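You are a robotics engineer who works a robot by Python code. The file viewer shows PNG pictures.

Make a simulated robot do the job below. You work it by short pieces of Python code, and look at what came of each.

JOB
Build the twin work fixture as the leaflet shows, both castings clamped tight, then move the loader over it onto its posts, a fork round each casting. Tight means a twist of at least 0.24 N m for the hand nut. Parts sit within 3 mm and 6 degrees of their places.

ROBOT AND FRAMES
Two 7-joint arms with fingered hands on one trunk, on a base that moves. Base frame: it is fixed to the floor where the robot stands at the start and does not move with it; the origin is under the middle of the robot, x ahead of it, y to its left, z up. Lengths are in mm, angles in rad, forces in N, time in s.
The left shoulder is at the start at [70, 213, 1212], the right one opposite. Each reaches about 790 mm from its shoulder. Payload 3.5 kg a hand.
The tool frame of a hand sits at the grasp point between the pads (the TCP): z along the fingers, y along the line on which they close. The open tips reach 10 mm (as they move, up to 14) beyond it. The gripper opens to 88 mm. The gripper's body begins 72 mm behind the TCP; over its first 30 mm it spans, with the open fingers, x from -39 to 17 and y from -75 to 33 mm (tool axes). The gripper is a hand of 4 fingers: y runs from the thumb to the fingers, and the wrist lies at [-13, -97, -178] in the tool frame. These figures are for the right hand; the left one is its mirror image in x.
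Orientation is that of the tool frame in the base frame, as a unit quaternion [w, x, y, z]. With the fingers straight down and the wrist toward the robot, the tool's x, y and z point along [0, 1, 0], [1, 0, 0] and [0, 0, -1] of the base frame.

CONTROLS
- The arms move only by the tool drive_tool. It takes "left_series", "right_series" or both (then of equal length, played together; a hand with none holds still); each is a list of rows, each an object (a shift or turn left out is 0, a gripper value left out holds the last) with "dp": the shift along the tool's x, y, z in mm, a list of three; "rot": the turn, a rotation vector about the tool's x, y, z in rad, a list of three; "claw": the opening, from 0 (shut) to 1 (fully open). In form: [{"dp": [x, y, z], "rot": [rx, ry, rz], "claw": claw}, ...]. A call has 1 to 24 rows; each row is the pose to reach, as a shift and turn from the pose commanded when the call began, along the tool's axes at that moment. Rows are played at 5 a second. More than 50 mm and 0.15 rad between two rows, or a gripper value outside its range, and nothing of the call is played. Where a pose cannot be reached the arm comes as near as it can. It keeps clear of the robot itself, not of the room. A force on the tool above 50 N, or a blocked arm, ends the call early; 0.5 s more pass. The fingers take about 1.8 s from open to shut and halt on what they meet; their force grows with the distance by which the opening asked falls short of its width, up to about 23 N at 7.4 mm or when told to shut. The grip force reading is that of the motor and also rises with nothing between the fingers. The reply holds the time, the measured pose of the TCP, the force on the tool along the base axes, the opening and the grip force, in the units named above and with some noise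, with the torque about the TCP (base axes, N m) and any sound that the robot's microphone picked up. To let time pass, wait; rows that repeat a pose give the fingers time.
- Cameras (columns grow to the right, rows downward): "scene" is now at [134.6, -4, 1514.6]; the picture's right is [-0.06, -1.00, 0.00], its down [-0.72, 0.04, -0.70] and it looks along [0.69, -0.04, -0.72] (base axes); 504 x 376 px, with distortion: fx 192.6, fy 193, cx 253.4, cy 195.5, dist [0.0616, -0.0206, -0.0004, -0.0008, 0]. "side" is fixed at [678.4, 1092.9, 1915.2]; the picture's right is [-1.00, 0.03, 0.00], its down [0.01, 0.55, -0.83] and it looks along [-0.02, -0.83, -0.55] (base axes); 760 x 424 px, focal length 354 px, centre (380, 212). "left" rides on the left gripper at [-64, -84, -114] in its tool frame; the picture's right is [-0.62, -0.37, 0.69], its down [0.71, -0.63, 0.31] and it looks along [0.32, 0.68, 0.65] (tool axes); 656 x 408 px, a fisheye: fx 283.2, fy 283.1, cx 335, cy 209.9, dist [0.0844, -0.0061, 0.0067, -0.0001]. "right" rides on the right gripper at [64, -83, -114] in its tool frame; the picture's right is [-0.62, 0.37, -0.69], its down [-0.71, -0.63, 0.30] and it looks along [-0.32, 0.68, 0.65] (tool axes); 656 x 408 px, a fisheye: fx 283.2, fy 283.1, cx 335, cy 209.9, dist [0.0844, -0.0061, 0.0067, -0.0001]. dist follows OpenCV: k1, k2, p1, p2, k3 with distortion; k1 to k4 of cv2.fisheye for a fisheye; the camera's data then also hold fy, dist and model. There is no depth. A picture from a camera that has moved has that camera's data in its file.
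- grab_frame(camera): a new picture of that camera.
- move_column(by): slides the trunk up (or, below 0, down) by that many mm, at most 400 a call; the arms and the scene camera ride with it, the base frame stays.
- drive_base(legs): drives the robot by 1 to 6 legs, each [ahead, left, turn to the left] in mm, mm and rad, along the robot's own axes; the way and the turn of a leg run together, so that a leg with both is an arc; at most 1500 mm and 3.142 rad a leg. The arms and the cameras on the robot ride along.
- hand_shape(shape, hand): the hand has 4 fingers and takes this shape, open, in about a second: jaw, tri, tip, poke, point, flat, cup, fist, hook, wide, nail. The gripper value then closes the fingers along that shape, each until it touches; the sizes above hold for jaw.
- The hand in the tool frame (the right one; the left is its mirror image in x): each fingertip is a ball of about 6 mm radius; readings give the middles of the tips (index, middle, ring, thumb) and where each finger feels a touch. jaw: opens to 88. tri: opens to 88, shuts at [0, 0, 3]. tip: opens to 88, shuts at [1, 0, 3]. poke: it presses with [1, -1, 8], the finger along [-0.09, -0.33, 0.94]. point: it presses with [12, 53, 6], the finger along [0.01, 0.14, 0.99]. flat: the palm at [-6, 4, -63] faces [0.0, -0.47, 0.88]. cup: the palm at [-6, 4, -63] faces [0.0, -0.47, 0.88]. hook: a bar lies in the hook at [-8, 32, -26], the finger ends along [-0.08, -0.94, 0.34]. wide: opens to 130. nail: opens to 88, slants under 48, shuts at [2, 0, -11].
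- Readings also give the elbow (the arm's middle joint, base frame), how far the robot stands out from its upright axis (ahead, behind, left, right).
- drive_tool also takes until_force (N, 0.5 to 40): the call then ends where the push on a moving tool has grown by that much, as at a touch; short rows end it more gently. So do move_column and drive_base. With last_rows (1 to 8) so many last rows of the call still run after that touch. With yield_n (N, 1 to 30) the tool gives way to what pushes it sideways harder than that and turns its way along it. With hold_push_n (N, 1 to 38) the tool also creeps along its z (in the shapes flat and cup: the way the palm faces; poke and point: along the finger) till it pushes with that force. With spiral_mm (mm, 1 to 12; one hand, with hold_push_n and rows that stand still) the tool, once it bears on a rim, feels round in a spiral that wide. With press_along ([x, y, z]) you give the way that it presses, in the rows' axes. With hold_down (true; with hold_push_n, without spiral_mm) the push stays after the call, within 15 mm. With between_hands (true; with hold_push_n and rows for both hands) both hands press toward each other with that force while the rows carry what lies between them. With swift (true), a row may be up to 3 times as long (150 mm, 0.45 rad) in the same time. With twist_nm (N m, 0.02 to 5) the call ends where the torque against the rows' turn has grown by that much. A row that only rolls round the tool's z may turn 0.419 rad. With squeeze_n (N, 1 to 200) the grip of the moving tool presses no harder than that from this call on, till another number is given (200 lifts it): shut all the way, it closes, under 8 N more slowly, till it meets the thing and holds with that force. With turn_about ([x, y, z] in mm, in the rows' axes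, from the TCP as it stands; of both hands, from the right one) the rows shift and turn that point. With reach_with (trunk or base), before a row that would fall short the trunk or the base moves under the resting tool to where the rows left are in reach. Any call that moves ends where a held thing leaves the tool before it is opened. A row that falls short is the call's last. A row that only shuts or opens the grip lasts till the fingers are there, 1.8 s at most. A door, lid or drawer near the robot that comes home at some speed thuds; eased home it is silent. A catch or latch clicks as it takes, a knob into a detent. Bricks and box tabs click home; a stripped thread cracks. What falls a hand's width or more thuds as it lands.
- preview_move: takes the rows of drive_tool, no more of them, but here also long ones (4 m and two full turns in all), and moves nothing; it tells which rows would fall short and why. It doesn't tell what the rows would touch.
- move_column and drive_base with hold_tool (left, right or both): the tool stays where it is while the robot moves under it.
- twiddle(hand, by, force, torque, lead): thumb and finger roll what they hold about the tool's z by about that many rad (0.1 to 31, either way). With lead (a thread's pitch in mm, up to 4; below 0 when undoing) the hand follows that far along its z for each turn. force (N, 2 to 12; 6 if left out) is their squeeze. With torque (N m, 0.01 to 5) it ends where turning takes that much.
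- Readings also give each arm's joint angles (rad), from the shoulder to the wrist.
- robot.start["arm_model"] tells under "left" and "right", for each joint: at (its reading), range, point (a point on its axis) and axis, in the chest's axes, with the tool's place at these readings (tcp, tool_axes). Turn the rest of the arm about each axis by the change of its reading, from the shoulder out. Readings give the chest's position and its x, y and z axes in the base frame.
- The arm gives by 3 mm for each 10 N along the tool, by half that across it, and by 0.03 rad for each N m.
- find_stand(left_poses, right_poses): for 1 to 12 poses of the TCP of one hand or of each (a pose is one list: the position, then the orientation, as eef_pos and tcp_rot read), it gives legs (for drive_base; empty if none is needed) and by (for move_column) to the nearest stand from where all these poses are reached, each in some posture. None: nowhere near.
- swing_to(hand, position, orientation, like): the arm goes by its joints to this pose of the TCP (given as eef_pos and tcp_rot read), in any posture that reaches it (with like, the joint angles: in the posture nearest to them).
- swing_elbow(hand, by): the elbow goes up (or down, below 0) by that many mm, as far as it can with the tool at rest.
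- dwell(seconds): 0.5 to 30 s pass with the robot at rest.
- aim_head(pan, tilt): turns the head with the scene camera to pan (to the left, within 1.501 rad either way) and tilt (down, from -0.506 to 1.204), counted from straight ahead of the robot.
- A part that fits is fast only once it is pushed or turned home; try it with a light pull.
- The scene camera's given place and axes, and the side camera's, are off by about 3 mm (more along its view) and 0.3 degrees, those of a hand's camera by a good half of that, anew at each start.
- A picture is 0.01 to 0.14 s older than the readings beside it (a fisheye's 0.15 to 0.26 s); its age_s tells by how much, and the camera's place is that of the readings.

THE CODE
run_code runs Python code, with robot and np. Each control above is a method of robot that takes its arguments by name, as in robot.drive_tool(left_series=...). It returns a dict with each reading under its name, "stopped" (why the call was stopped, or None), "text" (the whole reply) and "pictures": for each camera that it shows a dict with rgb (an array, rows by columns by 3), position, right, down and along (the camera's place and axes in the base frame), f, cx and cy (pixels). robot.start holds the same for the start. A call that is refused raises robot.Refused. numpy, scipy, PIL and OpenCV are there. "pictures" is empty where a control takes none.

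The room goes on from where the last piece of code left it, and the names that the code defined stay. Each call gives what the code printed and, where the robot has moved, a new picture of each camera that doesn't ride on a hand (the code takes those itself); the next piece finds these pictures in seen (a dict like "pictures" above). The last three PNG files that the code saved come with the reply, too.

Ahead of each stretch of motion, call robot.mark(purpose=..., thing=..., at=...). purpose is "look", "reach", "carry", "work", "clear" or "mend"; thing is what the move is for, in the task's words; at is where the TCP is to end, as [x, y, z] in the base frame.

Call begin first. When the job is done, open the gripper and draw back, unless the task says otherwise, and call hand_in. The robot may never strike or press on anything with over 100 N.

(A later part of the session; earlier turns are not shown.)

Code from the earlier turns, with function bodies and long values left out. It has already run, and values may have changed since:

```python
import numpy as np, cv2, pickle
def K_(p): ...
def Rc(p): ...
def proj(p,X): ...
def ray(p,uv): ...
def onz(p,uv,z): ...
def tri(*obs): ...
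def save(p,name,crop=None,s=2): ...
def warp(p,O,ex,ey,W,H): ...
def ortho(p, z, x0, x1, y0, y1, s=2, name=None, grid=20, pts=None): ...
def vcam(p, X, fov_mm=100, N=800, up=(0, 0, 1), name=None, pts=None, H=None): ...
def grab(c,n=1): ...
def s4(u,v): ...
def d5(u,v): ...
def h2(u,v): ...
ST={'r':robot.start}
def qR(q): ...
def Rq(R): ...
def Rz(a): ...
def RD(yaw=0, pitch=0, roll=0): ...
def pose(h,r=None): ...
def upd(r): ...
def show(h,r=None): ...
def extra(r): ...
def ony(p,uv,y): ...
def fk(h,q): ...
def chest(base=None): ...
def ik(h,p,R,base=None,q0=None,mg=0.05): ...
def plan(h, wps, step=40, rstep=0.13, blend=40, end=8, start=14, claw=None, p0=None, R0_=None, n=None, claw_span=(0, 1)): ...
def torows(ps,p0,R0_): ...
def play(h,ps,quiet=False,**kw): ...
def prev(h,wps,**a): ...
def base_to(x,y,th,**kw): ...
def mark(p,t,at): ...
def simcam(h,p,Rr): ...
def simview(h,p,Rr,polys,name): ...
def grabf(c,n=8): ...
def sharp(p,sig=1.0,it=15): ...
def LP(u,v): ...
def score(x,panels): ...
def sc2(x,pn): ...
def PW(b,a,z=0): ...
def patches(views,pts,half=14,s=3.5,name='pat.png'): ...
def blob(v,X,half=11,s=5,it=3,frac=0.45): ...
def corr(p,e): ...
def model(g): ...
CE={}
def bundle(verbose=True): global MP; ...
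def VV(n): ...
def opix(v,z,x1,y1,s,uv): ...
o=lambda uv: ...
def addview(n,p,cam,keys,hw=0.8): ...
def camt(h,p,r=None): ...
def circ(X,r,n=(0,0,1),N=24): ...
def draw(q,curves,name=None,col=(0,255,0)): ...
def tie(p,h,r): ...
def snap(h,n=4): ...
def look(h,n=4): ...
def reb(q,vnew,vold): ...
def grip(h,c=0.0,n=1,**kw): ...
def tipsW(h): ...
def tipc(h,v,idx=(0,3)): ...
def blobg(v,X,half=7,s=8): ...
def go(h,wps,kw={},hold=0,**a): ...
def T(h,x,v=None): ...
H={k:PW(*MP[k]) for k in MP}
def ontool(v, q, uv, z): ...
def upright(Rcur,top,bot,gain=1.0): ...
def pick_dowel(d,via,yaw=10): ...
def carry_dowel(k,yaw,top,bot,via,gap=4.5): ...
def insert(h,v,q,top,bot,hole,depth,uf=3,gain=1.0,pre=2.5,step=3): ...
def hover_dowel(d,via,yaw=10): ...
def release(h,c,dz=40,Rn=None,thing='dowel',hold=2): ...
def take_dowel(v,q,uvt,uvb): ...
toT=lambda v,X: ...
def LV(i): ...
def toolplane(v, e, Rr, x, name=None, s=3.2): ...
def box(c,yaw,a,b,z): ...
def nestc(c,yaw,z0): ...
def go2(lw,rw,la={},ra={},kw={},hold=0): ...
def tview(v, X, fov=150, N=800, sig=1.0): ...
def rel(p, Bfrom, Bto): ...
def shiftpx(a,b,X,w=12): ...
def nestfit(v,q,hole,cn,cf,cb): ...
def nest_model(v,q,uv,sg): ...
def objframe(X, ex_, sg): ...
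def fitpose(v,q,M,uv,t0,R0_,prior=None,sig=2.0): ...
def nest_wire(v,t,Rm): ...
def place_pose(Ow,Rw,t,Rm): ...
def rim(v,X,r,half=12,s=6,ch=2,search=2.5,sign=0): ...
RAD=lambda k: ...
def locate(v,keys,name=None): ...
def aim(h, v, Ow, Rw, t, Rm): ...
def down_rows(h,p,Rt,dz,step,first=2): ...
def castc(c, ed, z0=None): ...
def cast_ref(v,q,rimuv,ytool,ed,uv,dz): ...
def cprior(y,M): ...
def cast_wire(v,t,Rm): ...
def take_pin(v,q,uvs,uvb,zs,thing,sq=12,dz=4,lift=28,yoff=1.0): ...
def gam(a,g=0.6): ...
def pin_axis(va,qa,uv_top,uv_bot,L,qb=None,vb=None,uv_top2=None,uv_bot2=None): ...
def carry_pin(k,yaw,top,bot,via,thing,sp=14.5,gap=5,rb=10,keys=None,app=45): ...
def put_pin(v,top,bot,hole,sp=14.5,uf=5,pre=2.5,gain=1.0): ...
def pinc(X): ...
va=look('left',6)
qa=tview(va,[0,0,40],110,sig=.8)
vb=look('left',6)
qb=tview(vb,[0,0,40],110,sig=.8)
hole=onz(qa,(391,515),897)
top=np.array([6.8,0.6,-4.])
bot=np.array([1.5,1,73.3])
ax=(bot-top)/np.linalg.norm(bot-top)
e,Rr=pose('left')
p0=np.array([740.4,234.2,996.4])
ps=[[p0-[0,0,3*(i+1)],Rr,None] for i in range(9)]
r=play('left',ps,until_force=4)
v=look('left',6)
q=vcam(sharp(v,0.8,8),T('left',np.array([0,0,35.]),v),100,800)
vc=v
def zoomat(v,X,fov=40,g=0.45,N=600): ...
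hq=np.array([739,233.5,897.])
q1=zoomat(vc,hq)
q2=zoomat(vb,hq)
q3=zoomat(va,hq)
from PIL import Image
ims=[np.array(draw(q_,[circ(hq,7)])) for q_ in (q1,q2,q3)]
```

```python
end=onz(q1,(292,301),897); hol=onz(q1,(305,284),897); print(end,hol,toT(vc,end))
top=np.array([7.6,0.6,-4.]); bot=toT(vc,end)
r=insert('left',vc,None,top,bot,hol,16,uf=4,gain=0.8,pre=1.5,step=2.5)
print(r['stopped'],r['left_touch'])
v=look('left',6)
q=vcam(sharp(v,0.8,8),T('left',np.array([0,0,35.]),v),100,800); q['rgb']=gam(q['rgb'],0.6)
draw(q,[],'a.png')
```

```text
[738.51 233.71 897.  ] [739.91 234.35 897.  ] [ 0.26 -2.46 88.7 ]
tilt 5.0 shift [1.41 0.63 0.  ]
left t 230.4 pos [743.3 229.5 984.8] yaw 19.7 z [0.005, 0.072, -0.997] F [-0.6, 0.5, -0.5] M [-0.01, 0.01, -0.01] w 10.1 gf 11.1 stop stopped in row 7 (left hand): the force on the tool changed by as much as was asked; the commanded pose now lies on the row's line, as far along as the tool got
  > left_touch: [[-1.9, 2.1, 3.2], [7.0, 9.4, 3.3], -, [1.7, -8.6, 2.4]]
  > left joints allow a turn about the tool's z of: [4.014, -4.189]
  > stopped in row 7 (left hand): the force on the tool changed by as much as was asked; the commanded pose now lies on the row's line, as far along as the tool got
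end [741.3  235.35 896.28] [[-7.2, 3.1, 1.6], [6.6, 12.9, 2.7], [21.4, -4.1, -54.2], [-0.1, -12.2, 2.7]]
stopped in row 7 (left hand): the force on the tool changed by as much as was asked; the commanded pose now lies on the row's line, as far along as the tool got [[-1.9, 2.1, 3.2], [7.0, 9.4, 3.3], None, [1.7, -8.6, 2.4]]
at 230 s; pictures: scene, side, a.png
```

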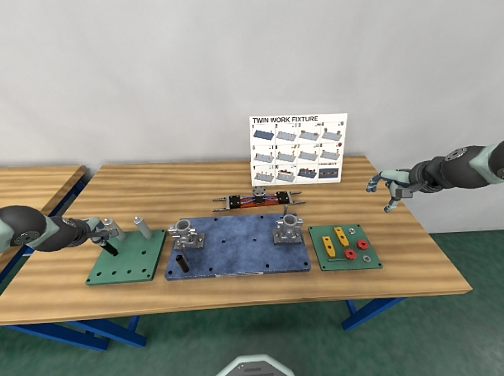

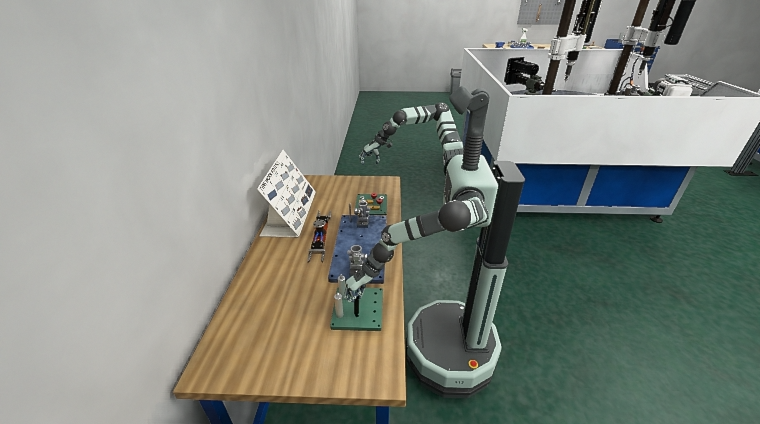

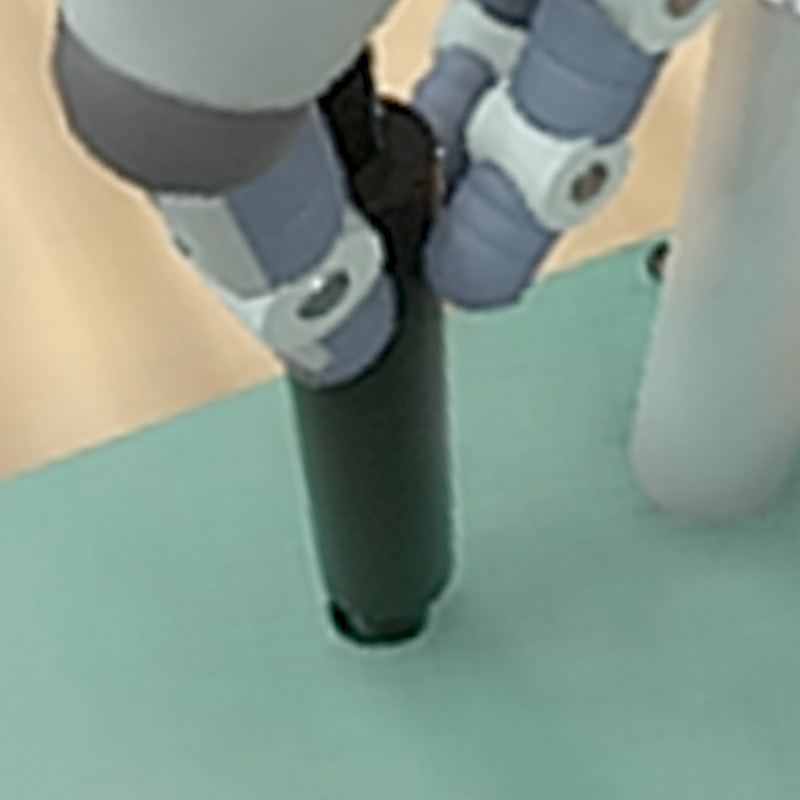

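```python
vd=v
q4=zoomat(vd,hq)
ims=[np.array(draw(q_,[circ(hq,7)])) for q_ in (q1,q4,q2)]
Image.fromarray(np.hstack(ims)).save('a.png')
print(vd['eef'], q4['right'],q4['down'],q4['along'])
```

```text
[743.3 229.5 984.8] [ 0.88 -0.47  0.  ] [-0.4  -0.76 -0.51] [ 0.24  0.45 -0.86]
at 230 s; pictures: a.png
```

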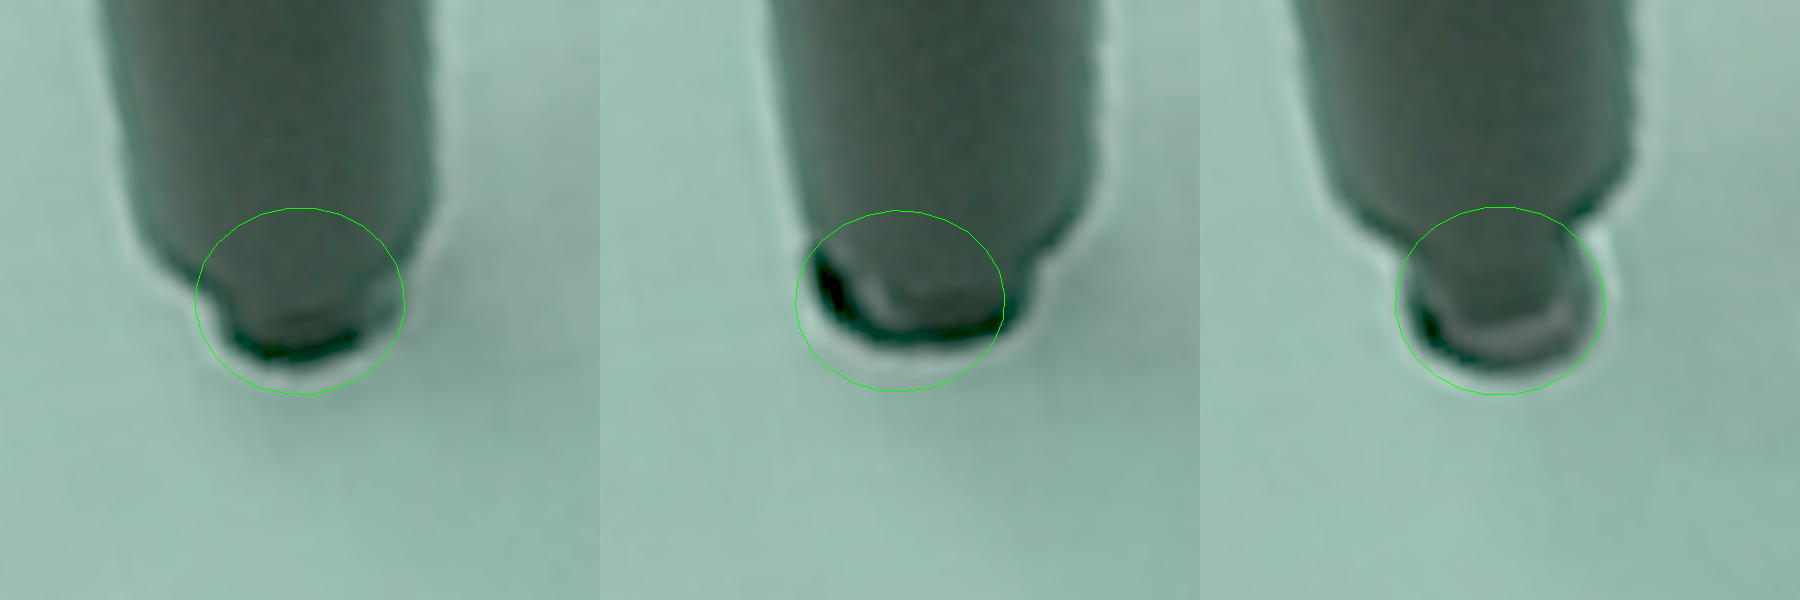

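```python
sh=onz(q4,(304,272),897)-onz(q4,(354,277),897); print(sh)
e,Rr=pose('left')
p1=e+sh+[0,0,2.5]
ps=[[e+[0,0,3],Rr,None],[p1,Rr,None],[p1,Rr,None]]+[[p1-[0,0,2.5*(i+1)],Rr,None] for i in range(7)]
r=play('left',ps,until_force=4)
print(r['stopped'],r['left_touch'])
v=look('left',6)
q=vcam(sharp(v,0.8,8),T('left',np.array([0,0,35.]),v),100,800); q['rgb']=gam(q['rgb'],0.6)
draw(q,[],'a.png'); q5=zoomat(v,hq); draw(q5,[circ(hq,7)],'b.png')
```

```text
[-2.78  1.91  0.  ]
left t 231.4 pos [740.4 229.3 989.1] yaw 19.7 z [0.005, 0.072, -0.997] F [0.2, 0.1, 0.2] M [0.0, 0.01, 0.0] w 0.1 gf 6.1 stop stopped in row 3 (left hand): the held thing left the tool; the commanded pose is now the measured one
  > left joints allow a turn about the tool's z of: [4.014, -4.189]
  > stopped in row 3 (left hand): the held thing left the tool; the commanded pose is now the measured one
Traceback (most recent call last):
  File "code88", line 6, in <module>
    print(r['stopped'],r['left_touch'])
                       ~^^^^^^^^^^^^^^
KeyError: 'left_touch'
at 232 s; pictures: scene, side
```

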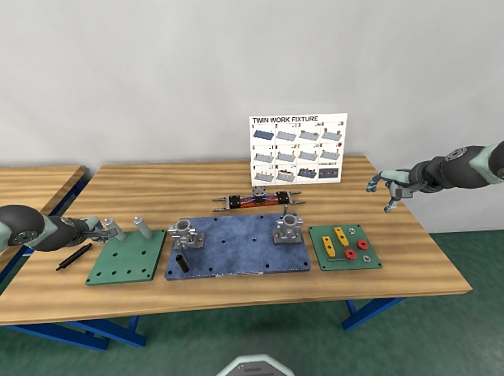

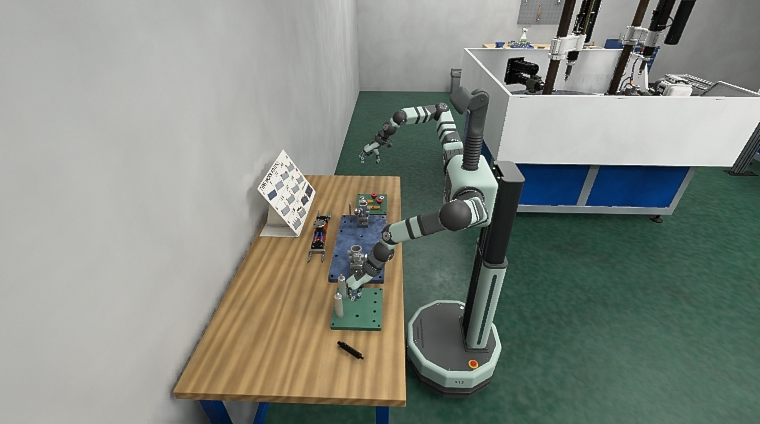

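```python
sc=corr(grabf('scene',4),CE['scene']); sd=corr(grabf('side',4),CE['side'])
print(CE.keys())
a=ortho(sc,892,640,880,250,490,3,None,20); b=ortho(sd,892,640,880,250,490,3,None,20)
print(type(a))
ortho(sc,892,640,880,250,490,3,'a.png',20); ortho(sd,892,640,880,250,490,3,'b.png',20)
v=look('left',4); save(v,'c.png')
```

```text
dict_keys(['left', 'right', 'scene', 'side'])
<class 'numpy.ndarray'>
at 234 s; pictures: a.png, b.png, c.png
```

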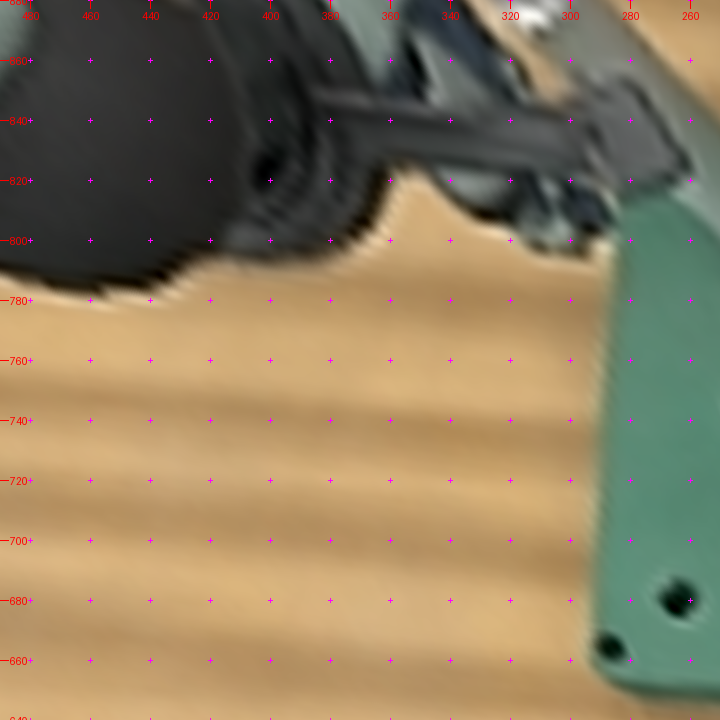

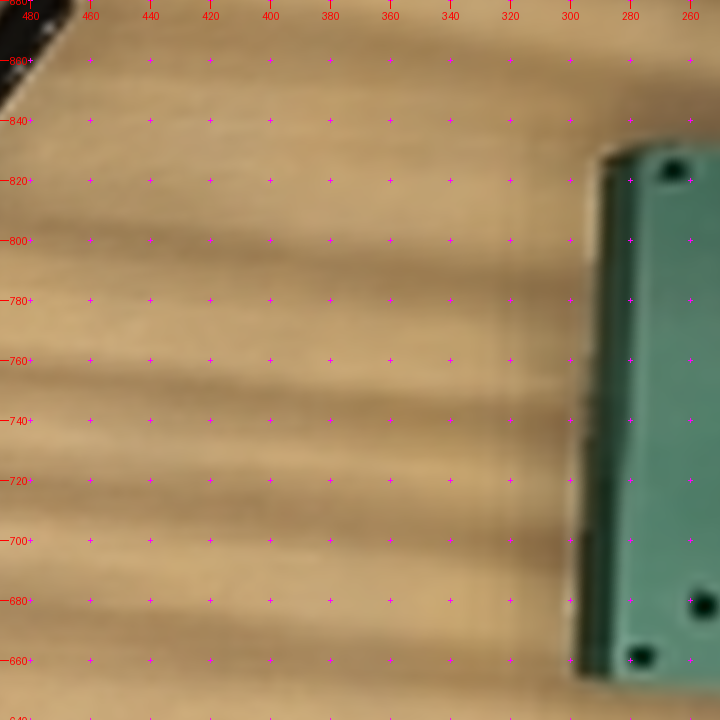

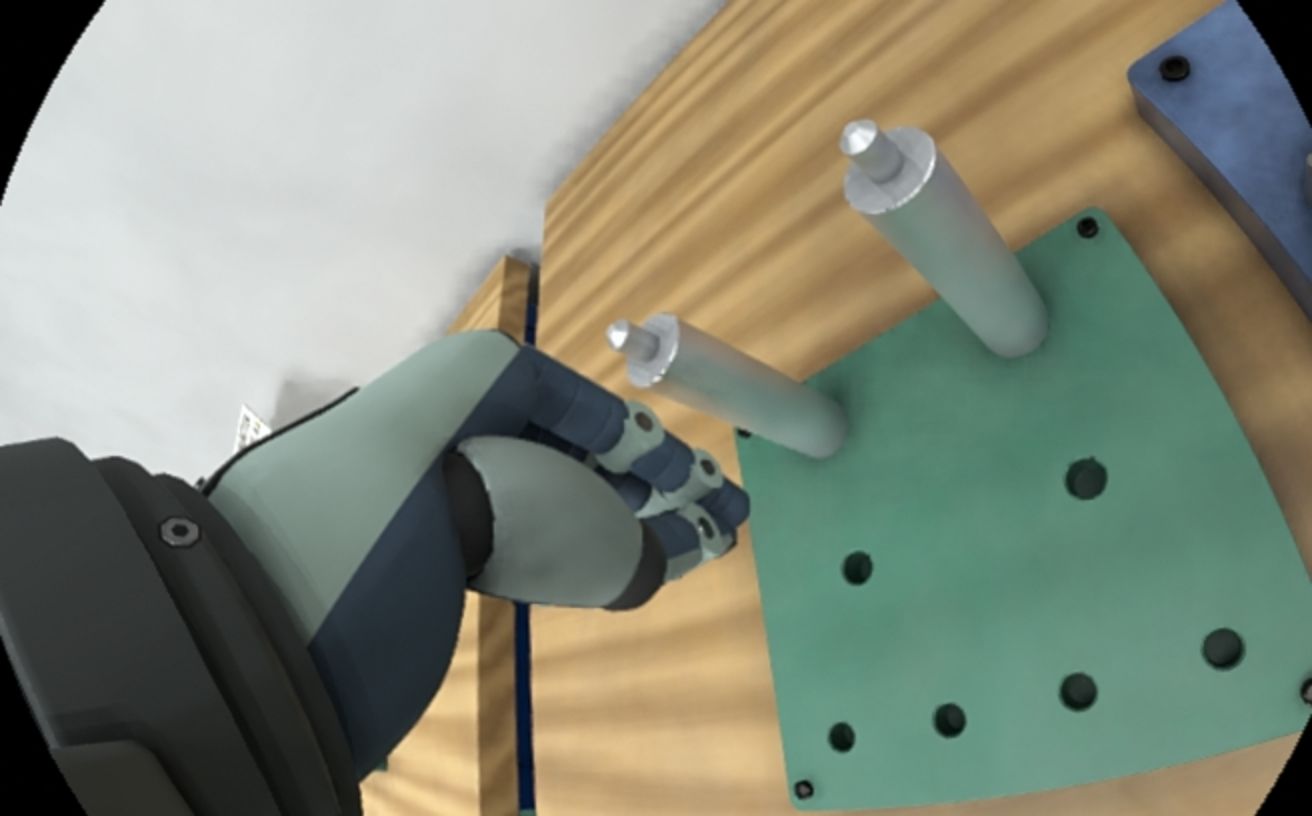

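```python
sd=corr(grabf('side',1),CE['side']); save(sd,'a.png',s=2)
sc=corr(grabf('scene',1),CE['scene']); save(sc,'b.png',s=2)
```

```text
at 234 s; pictures: a.png, b.png
```

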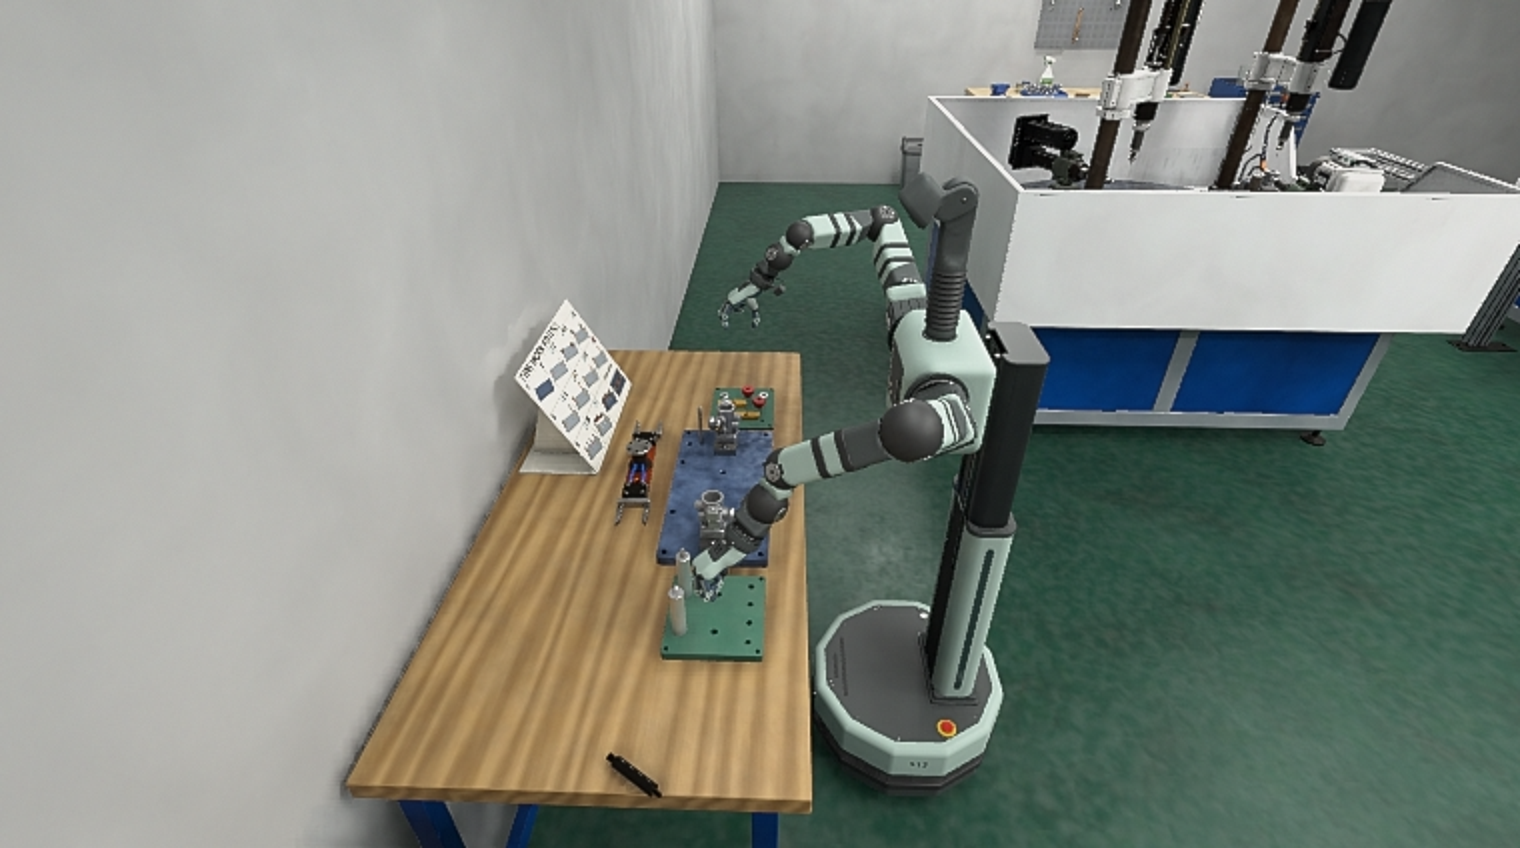

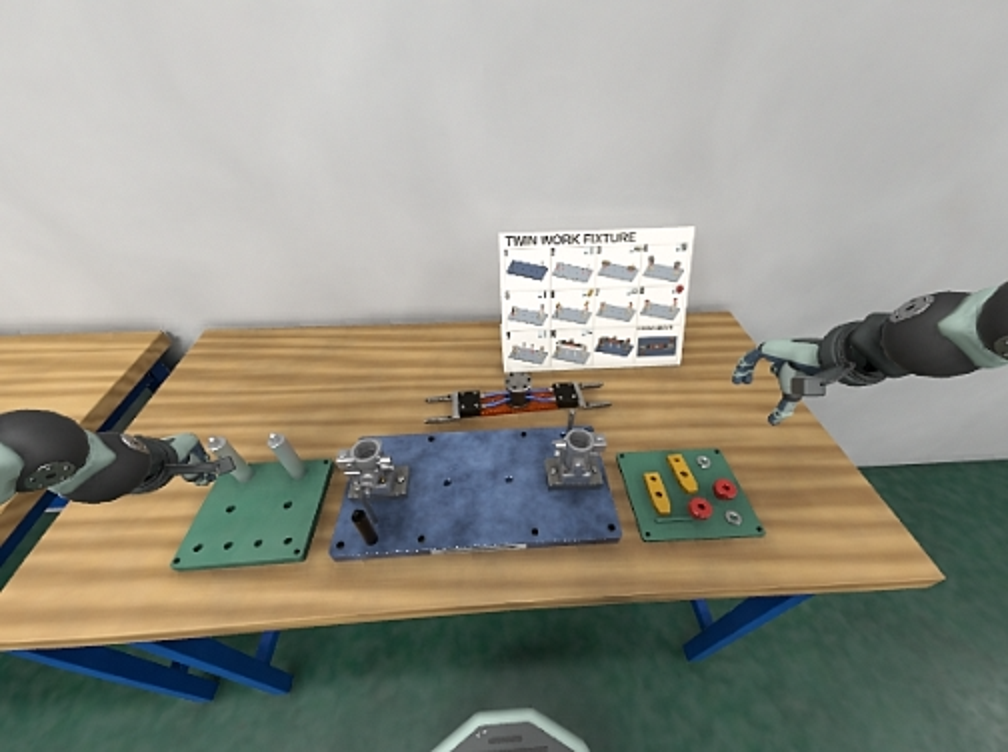

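```python
sd=corr(grabf('side',8),CE['side'])
ortho(sharp(sd,0.7,8),892,770,930,420,560,5,'a.png',20)
vR=look('right',6); save(vR,'b.png')
ortho(sharp(vR,0.7,8),915,740,1000,-540,-220,3,'c.png',20)
print(ST['r']['clock'])
```

```text
231.4
at 234 s; pictures: a.png, b.png, c.png
```

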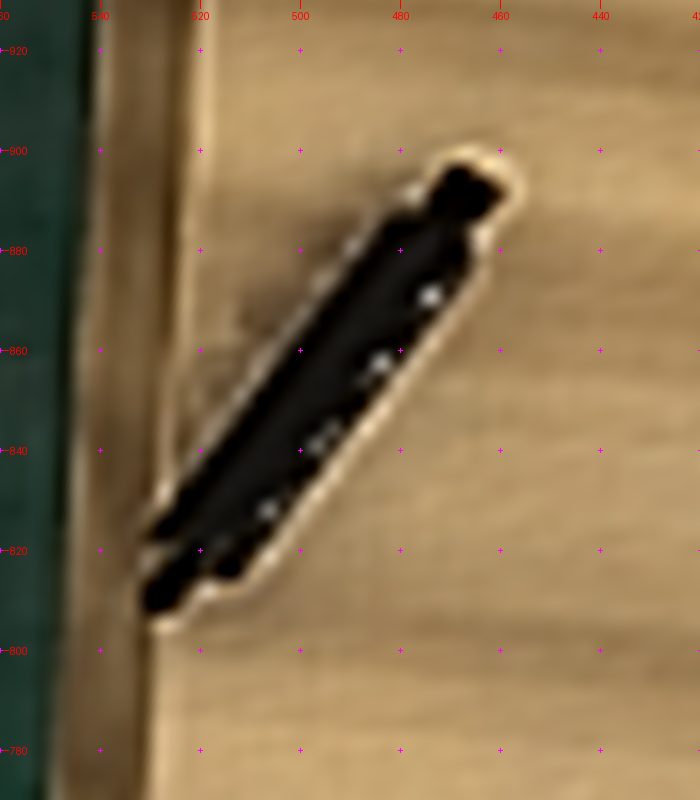

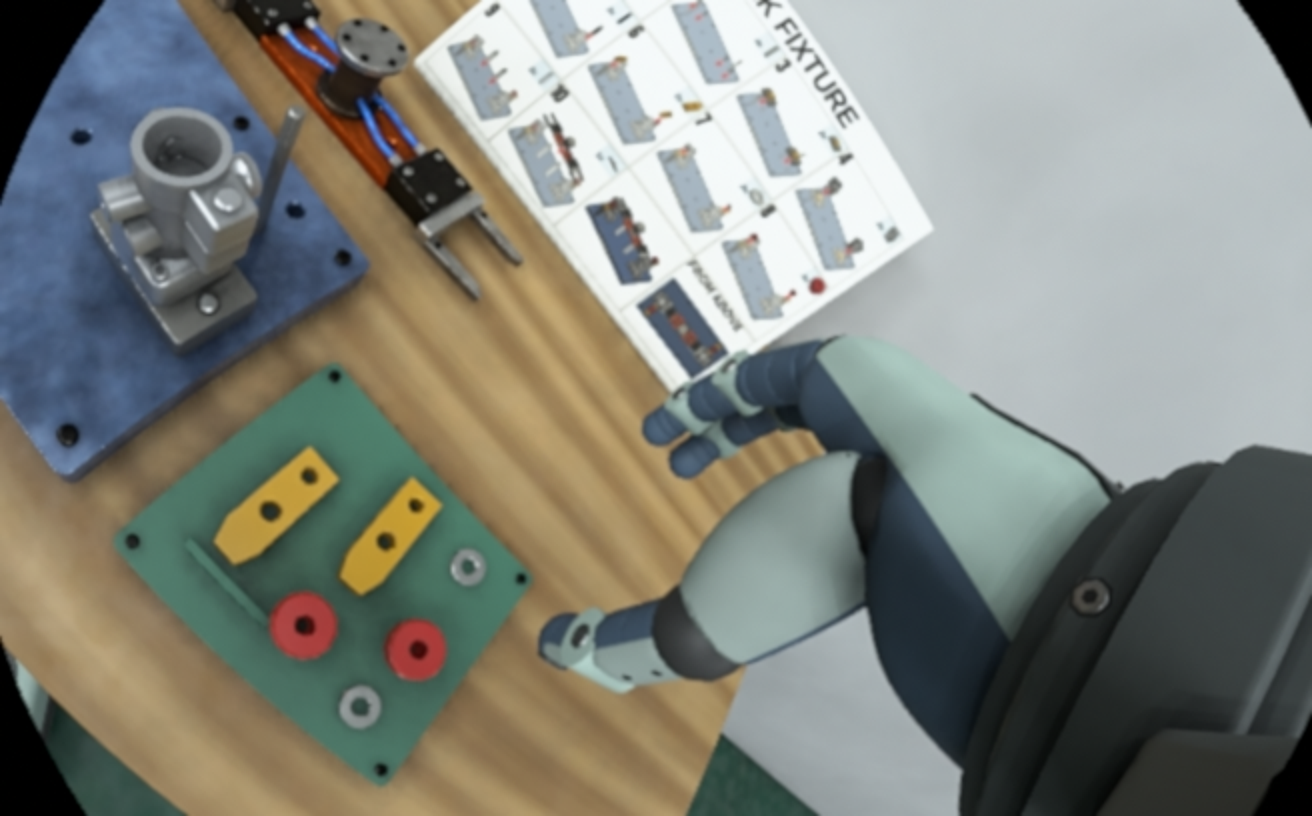

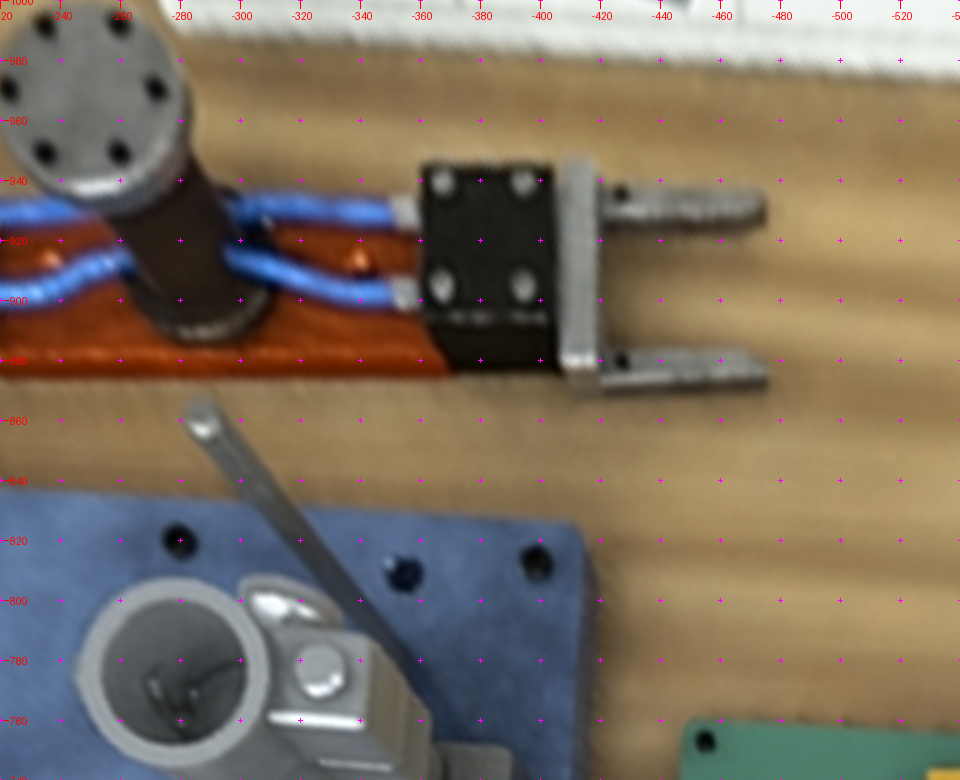

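```python
def Rpick(yaw,th):
    y=np.array([np.cos(np.radians(yaw)),np.sin(np.radians(yaw)),0]); s=np.array([y[1],-y[0],0]); t=np.radians(th)
    z=np.cos(t)*np.array([0,0,-1.])+np.sin(t)*s; return np.column_stack([np.cross(y,z),y,z])
def Rside(f,th): return Rpick(f-90,th-90)
print(Rpick(53.7,15),Rside(125,15))
pP=np.array([842,505,894.]); pK=H['K1']+[0,0,52]
for B in [(260,400,0),(260,500,0),(300,400,0),(300,300,0.3),(300,200,0.5),(330,300,0)]:
    print(B,ik('right',pP,Rpick(53.7,15),B))
for B in [(235,-175,-0.06),(330,-175,-0.06),(400,-175,-0.06),(330,-300,-0.06),(400,-300,-0.06),(330,-400,-0.06)]:
    for f in (115,125): print(B,f,ik('right',pK,Rside(f,15),B))
print([ (j['range']) for j in robot.start['arm_model']['right']['joints']] if 'joints' in robot.start['arm_model']['right'] else robot.start['arm_model']['right'])
```

```text
[[-0.78  0.59  0.21]
 [ 0.57  0.81 -0.15]
 [-0.26  0.   -0.97]] [[-0.15  0.82 -0.55]
 [ 0.21  0.57  0.79]
 [ 0.97  0.   -0.26]]
(260, 400, 0) (array([ 1.78, -0.24,  0.69,  1.15,  0.35,  0.04, -0.97]), 0.0, array([ 607.22,  274.44, 1250.39]))
(260, 500, 0) (array([ 1.85,  0.06,  0.68,  1.43,  0.27,  0.14, -1.12]), 0.0, array([ 617.12,  287.93, 1271.8 ]))
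(300, 400, 0) (array([ 1.84, -0.21,  0.74,  1.36,  0.4 ,  0.18, -0.91]), 0.0, array([ 646.59,  266.29, 1268.46]))
(300, 300, 0.3) (array([ 1.84, -0.13,  0.72,  1.35,  0.53,  0.22, -0.72]), 0.0, array([ 682.67,  254.19, 1269.18]))
(300, 200, 0.5) (array([ 1.78, -0.17,  0.68,  1.13,  0.61,  0.12, -0.62]), 0.0, array([ 679.17,  241.45, 1250.97]))
(330, 300, 0) (array([ 1.53, -0.35,  1.23,  1.  ,  0.77,  0.34, -1.27]), 0.0, array([ 663.83,  213.46, 1190.93]))
(235, -175, -0.06) 115 (array([ 1.21,  0.47,  1.49,  0.52,  0.22, -1.29, -0.75]), 0.0, array([ 540.07, -515.39, 1113.38]))
(235, -175, -0.06) 125 (array([ 1.21,  0.3 ,  1.37,  0.2 ,  0.  , -1.55, -0.58]), 15.6, array([ 554.37, -468.68, 1104.02]))
(330, -175, -0.06) 115 (array([ 1.27,  0.9 ,  1.23,  1.31, -0.19, -0.93, -0.52]), 0.0, array([ 563.29, -617.96, 1142.43]))
(330, -175, -0.06) 125 (array([ 1.24,  0.79,  1.39,  1.11,  0.16, -1.17, -0.76]), 0.0, array([ 586.51, -593.89, 1132.87]))
(400, -175, -0.06) 115 (array([ 1.46,  1.05,  0.88,  1.63, -0.38, -0.79, -0.52]), 0.0, array([ 602.58, -646.08, 1174.46]))
(400, -175, -0.06) 125 (array([ 1.37,  0.98,  1.06,  1.49, -0.18, -1.  , -0.62]), 0.0, array([ 617.76, -634.34, 1162.02]))
(330, -300, -0.06) 115 (array([ 1.33,  0.7 ,  1.11,  1.45, -0.29, -0.59, -0.44]), 0.0, array([ 606.94, -700.08, 1142.81]))
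(330, -300, -0.06) 125 (array([ 1.27,  0.62,  1.28,  1.27, -0.07, -0.85, -0.57]), 0.0, array([ 616.86, -681.18, 1129.39]))
(400, -300, -0.06) 115 (array([ 1.44,  0.81,  0.9 ,  1.76, -0.4 , -0.43, -0.51]), 0.0, array([ 658.03, -727.16, 1164.87]))
(400, -300, -0.06) 125 (array([ 1.4 ,  0.76,  1.01,  1.62, -0.27, -0.66, -0.54]), 0.0, array([ 667.47, -715.44, 1156.68]))
(330, -400, -0.06) 115 (array([ 1.31,  0.47,  1.14,  1.43, -0.28, -0.39, -0.42]), 0.0, array([ 639.44, -744.21, 1131.12]))
(330, -400, -0.06) 125 (array([ 1.27,  0.41,  1.28,  1.25, -0.09, -0.67, -0.51]), 0.0, array([ 644.07, -725.75, 1119.77]))
{'at': [2.68048, 0.3365, 0.70703, 1.75702, 0.81559, -0.31049, -0.2234], 'range': [[-1.15192, 2.96706], [-0.40143, 2.56563], [-2.56563, 2.56563], [0.03491, 2.51327], [-1.46608, 1.46608], [-2.00713, 2.00713], [-3.00197, 3.00197]], 'point': [[66.8, -146.2, 0.2], [66.8, -213.7, 0.2], [103.8, -243.0, 75.1], [212.5, -293.6, 245.7], [380.6, -152.6, 203.0], [439.4, -157.4, 161.3], [472.7, -157.4, 117.5]], 'axis': [[0.0, -1.0, -0.0007], [0.8967, 0.0003, -0.4426], [0.4177, -0.3308, 0.8462], [-0.4714, 0.7173, 0.5131], [-0.5543, 0.2116, -0.805], [-0.1763, -0.9751, -0.1349], [0.6052, 0.0007, -0.7961]], 'slides': [False, False, False, False, False, False, False], 'tcp': [537.0, -144.7, -16.1], 'tool_axes': [[-0.0001, 1.0, 0.0008], [1.0, 0.0001, 0.0043], [0.0043, 0.0008, -1.0]]}
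at 234 s; pictures: none, as the robot has not moved
```

```python
Bp=(300,420,-0.06); Bc=tuple(ST['r']['robot x, y, heading'])
hov=pP+[0,0,210]
pr=rel(hov,Bp,Bc); print(pr)
mark('mend','fallen heel pin',pP)
el,Rl=pose('left')
go2([(el+[-8,0,60],None),(np.array([620,170,1120.]),RD(-10))],[(pr,Rpick(53.7,15))],la=dict(claw=0.55),ra=dict(claw=0.46))
base_to(*Bp)
print(ST['r']['robot x, y, heading'])
vh=look('right',4); save(vh,'a.png')
```

```text
[ 776.7  -88.2 1104. ]
left t 239.8 pos [ 619.8  171.  1118.6] yaw -9.8 z [0.0, 0.0, -1.0] F [-0.6, -0.3, 0.2] M [0.0, -0.01, -0.03] w 49.9 gf 0.1 stop None
right t 239.8 pos [ 778.3  -86.4 1103.3] yaw 53.9 z [0.206, -0.155, -0.966] F [1.3, 0.4, -0.6] M [0.01, -0.03, -0.01] w 39.9 gf 0.1 stop None
  > left joints allow a turn about the tool's z of: [3.142, -0.349]
  > right joints allow a turn about the tool's z of: [0.698, -1.222]
base [298.6, 421.8, -0.059] None
[298.6, 421.8, -0.059]
at 244 s; pictures: scene, side, a.png
```

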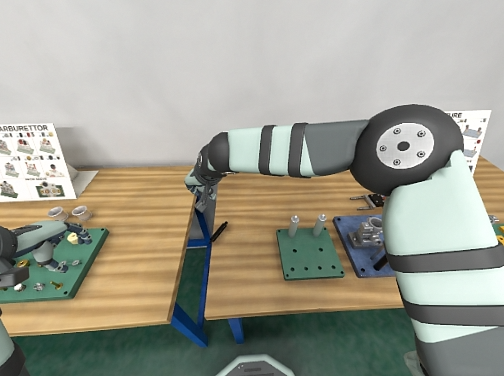

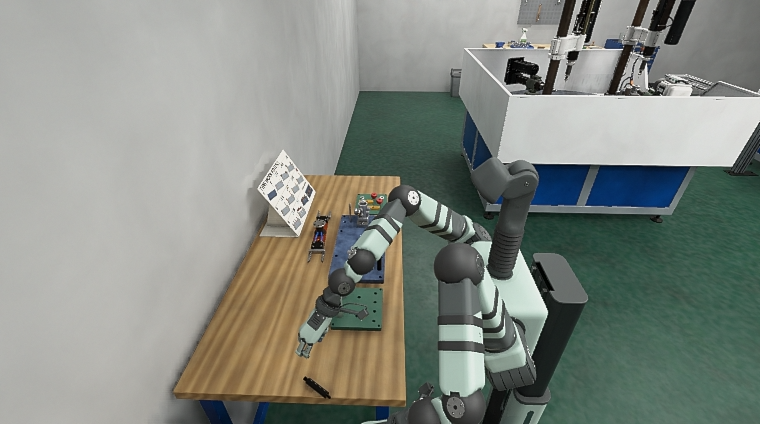

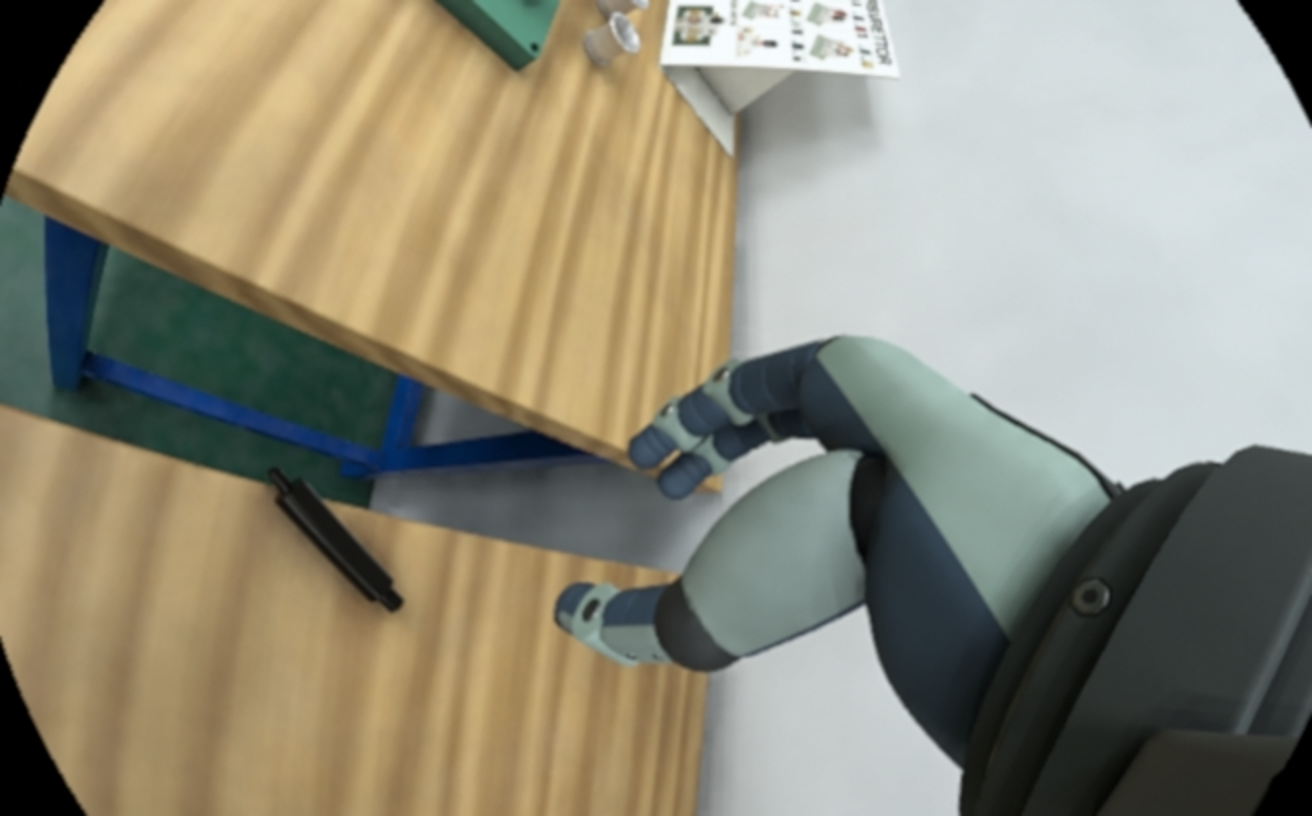

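```python
ortho(sharp(vh,0.8,8),891.75,780,920,430,570,6,'a.png',20)
```

```text
at 244 s; pictures: a.png
```

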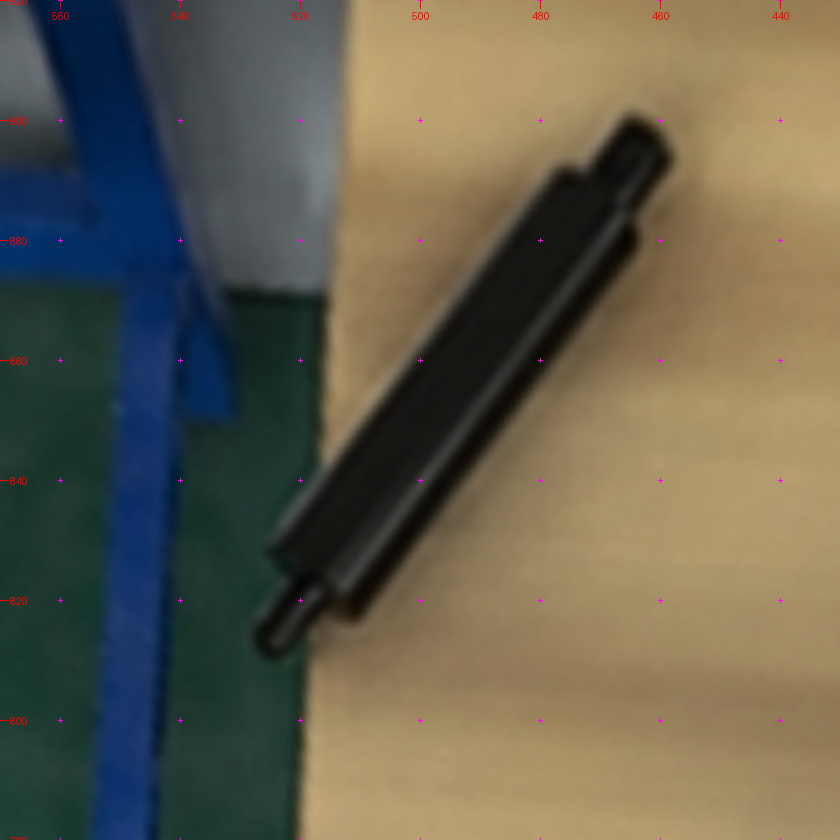

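```python
c=np.array([854.3,494,891.]); nd=np.array([-0.8,0.6,0])
Rp=Rpick(53.1,13); g=c+9*nd-Rp@np.array([0,0,3.])
e,Rr=pose('right'); g=g+(e-vh['eef']); g[2]=893.5
mark('mend','fallen heel pin',g)
go('right',[(g+[0,0,32],Rp)],step=40,hold=2)
vh2=look('right',6)
ortho(sharp(vh2,0.8,8),891,780,920,430,570,6,'a.png',20,pts=[g+Rp@np.array([0,0,3.])])
print(g, ST['r']['right_fingertips'])
```

```text
right t 245.7 pos [846.3 500.8 924.4] yaw 53.4 z [0.183, -0.142, -0.973] F [0.4, 0.0, -0.4] M [-0.03, 0.01, -0.03] w 39.9 gf 0.2 stop None
  > right joints allow a turn about the tool's z of: [1.047, -1.222]
[846.56 499.81 893.5 ] [[7.2, 26.0, 3.9], [-7.4, 26.5, 2.6], [-21.3, -5.9, -47.2], [0.4, -27.0, 3.5]]
at 246 s; pictures: scene, side, a.png
```

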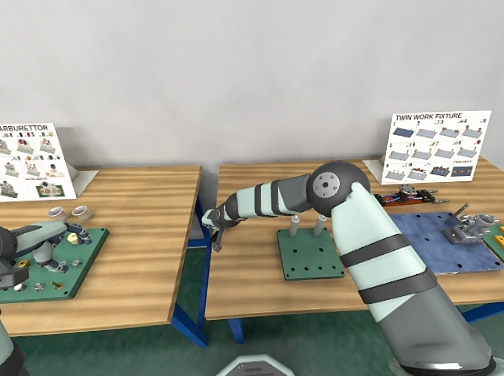

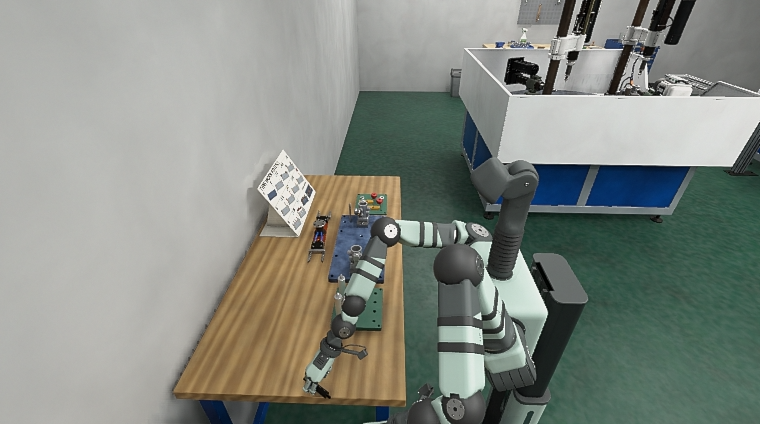

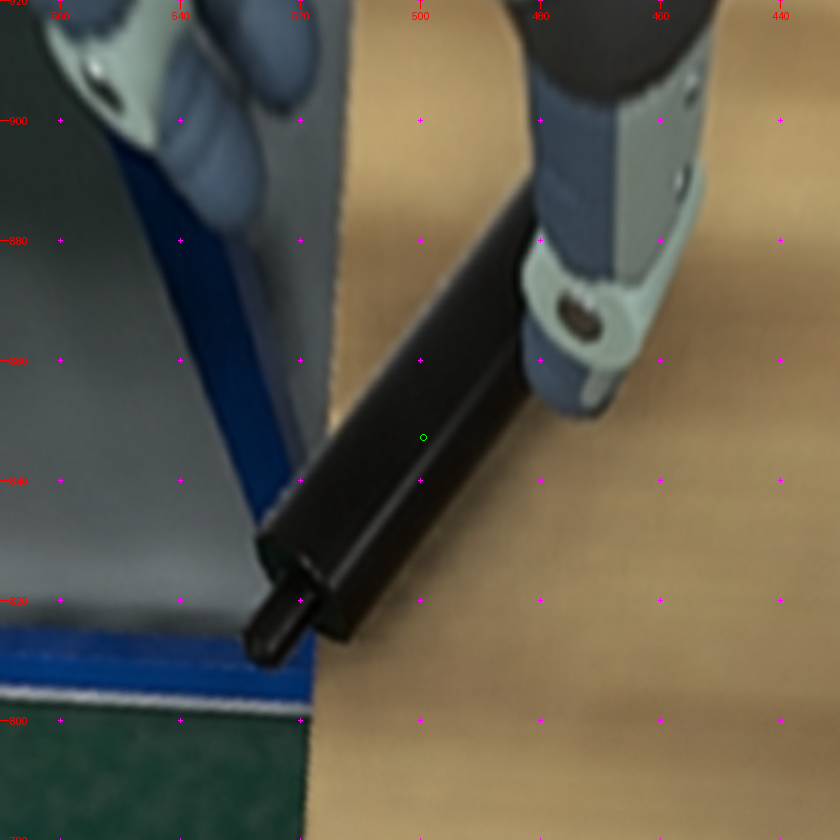

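```python
e,Rr=pose('right')
g2=g+0.6*np.array([0.6,0.8,0])+(e-vh2['eef'])
ps=[[g2+[0,0,dz],Rp,None] for dz in (24,17,11,7,4,2,0.5,-0.5)]
r=play('right',ps,until_force=2)
r=grip('right',0.0,2,squeeze_n=14)
vg=look('right',6); q=vcam(sharp(vg,0.8,8),T('right',np.array([0,0,3.]),vg),130,800); q['rgb']=gam(q['rgb'],0.6); draw(q,[],'a.png')
```

```text
right t 247.7 pos [846.2 500.9 894. ] yaw 52.8 z [0.174, -0.136, -0.975] F [0.9, 0.4, -0.1] M [0.01, 0.01, -0.03] w 39.9 gf 0.0 stop None
  > right joints allow a turn about the tool's z of: [1.047, -1.222]
right t 249.4 pos [846.1 500.5 893.5] yaw 52.9 z [0.173, -0.134, -0.976] F [-0.6, 0.0, -0.5] M [0.02, 0.02, 0.0] w 13.7 gf 13.7 stop None
  > right_touch: [[7.6, 8.8, 4.0], [-7.3, 9.1, 3.5], -, [-0.3, -11.2, 2.4]]
  > right joints allow a turn about the tool's z of: [1.047, -1.222]
  tips [[6.6, 11.9, 4.1], [-6.8, 12.4, 2.3], [-21.4, -6.1, -50.1], [-0.6, -14.6, 1.5]]
at 249 s; pictures: scene, side, a.png
```

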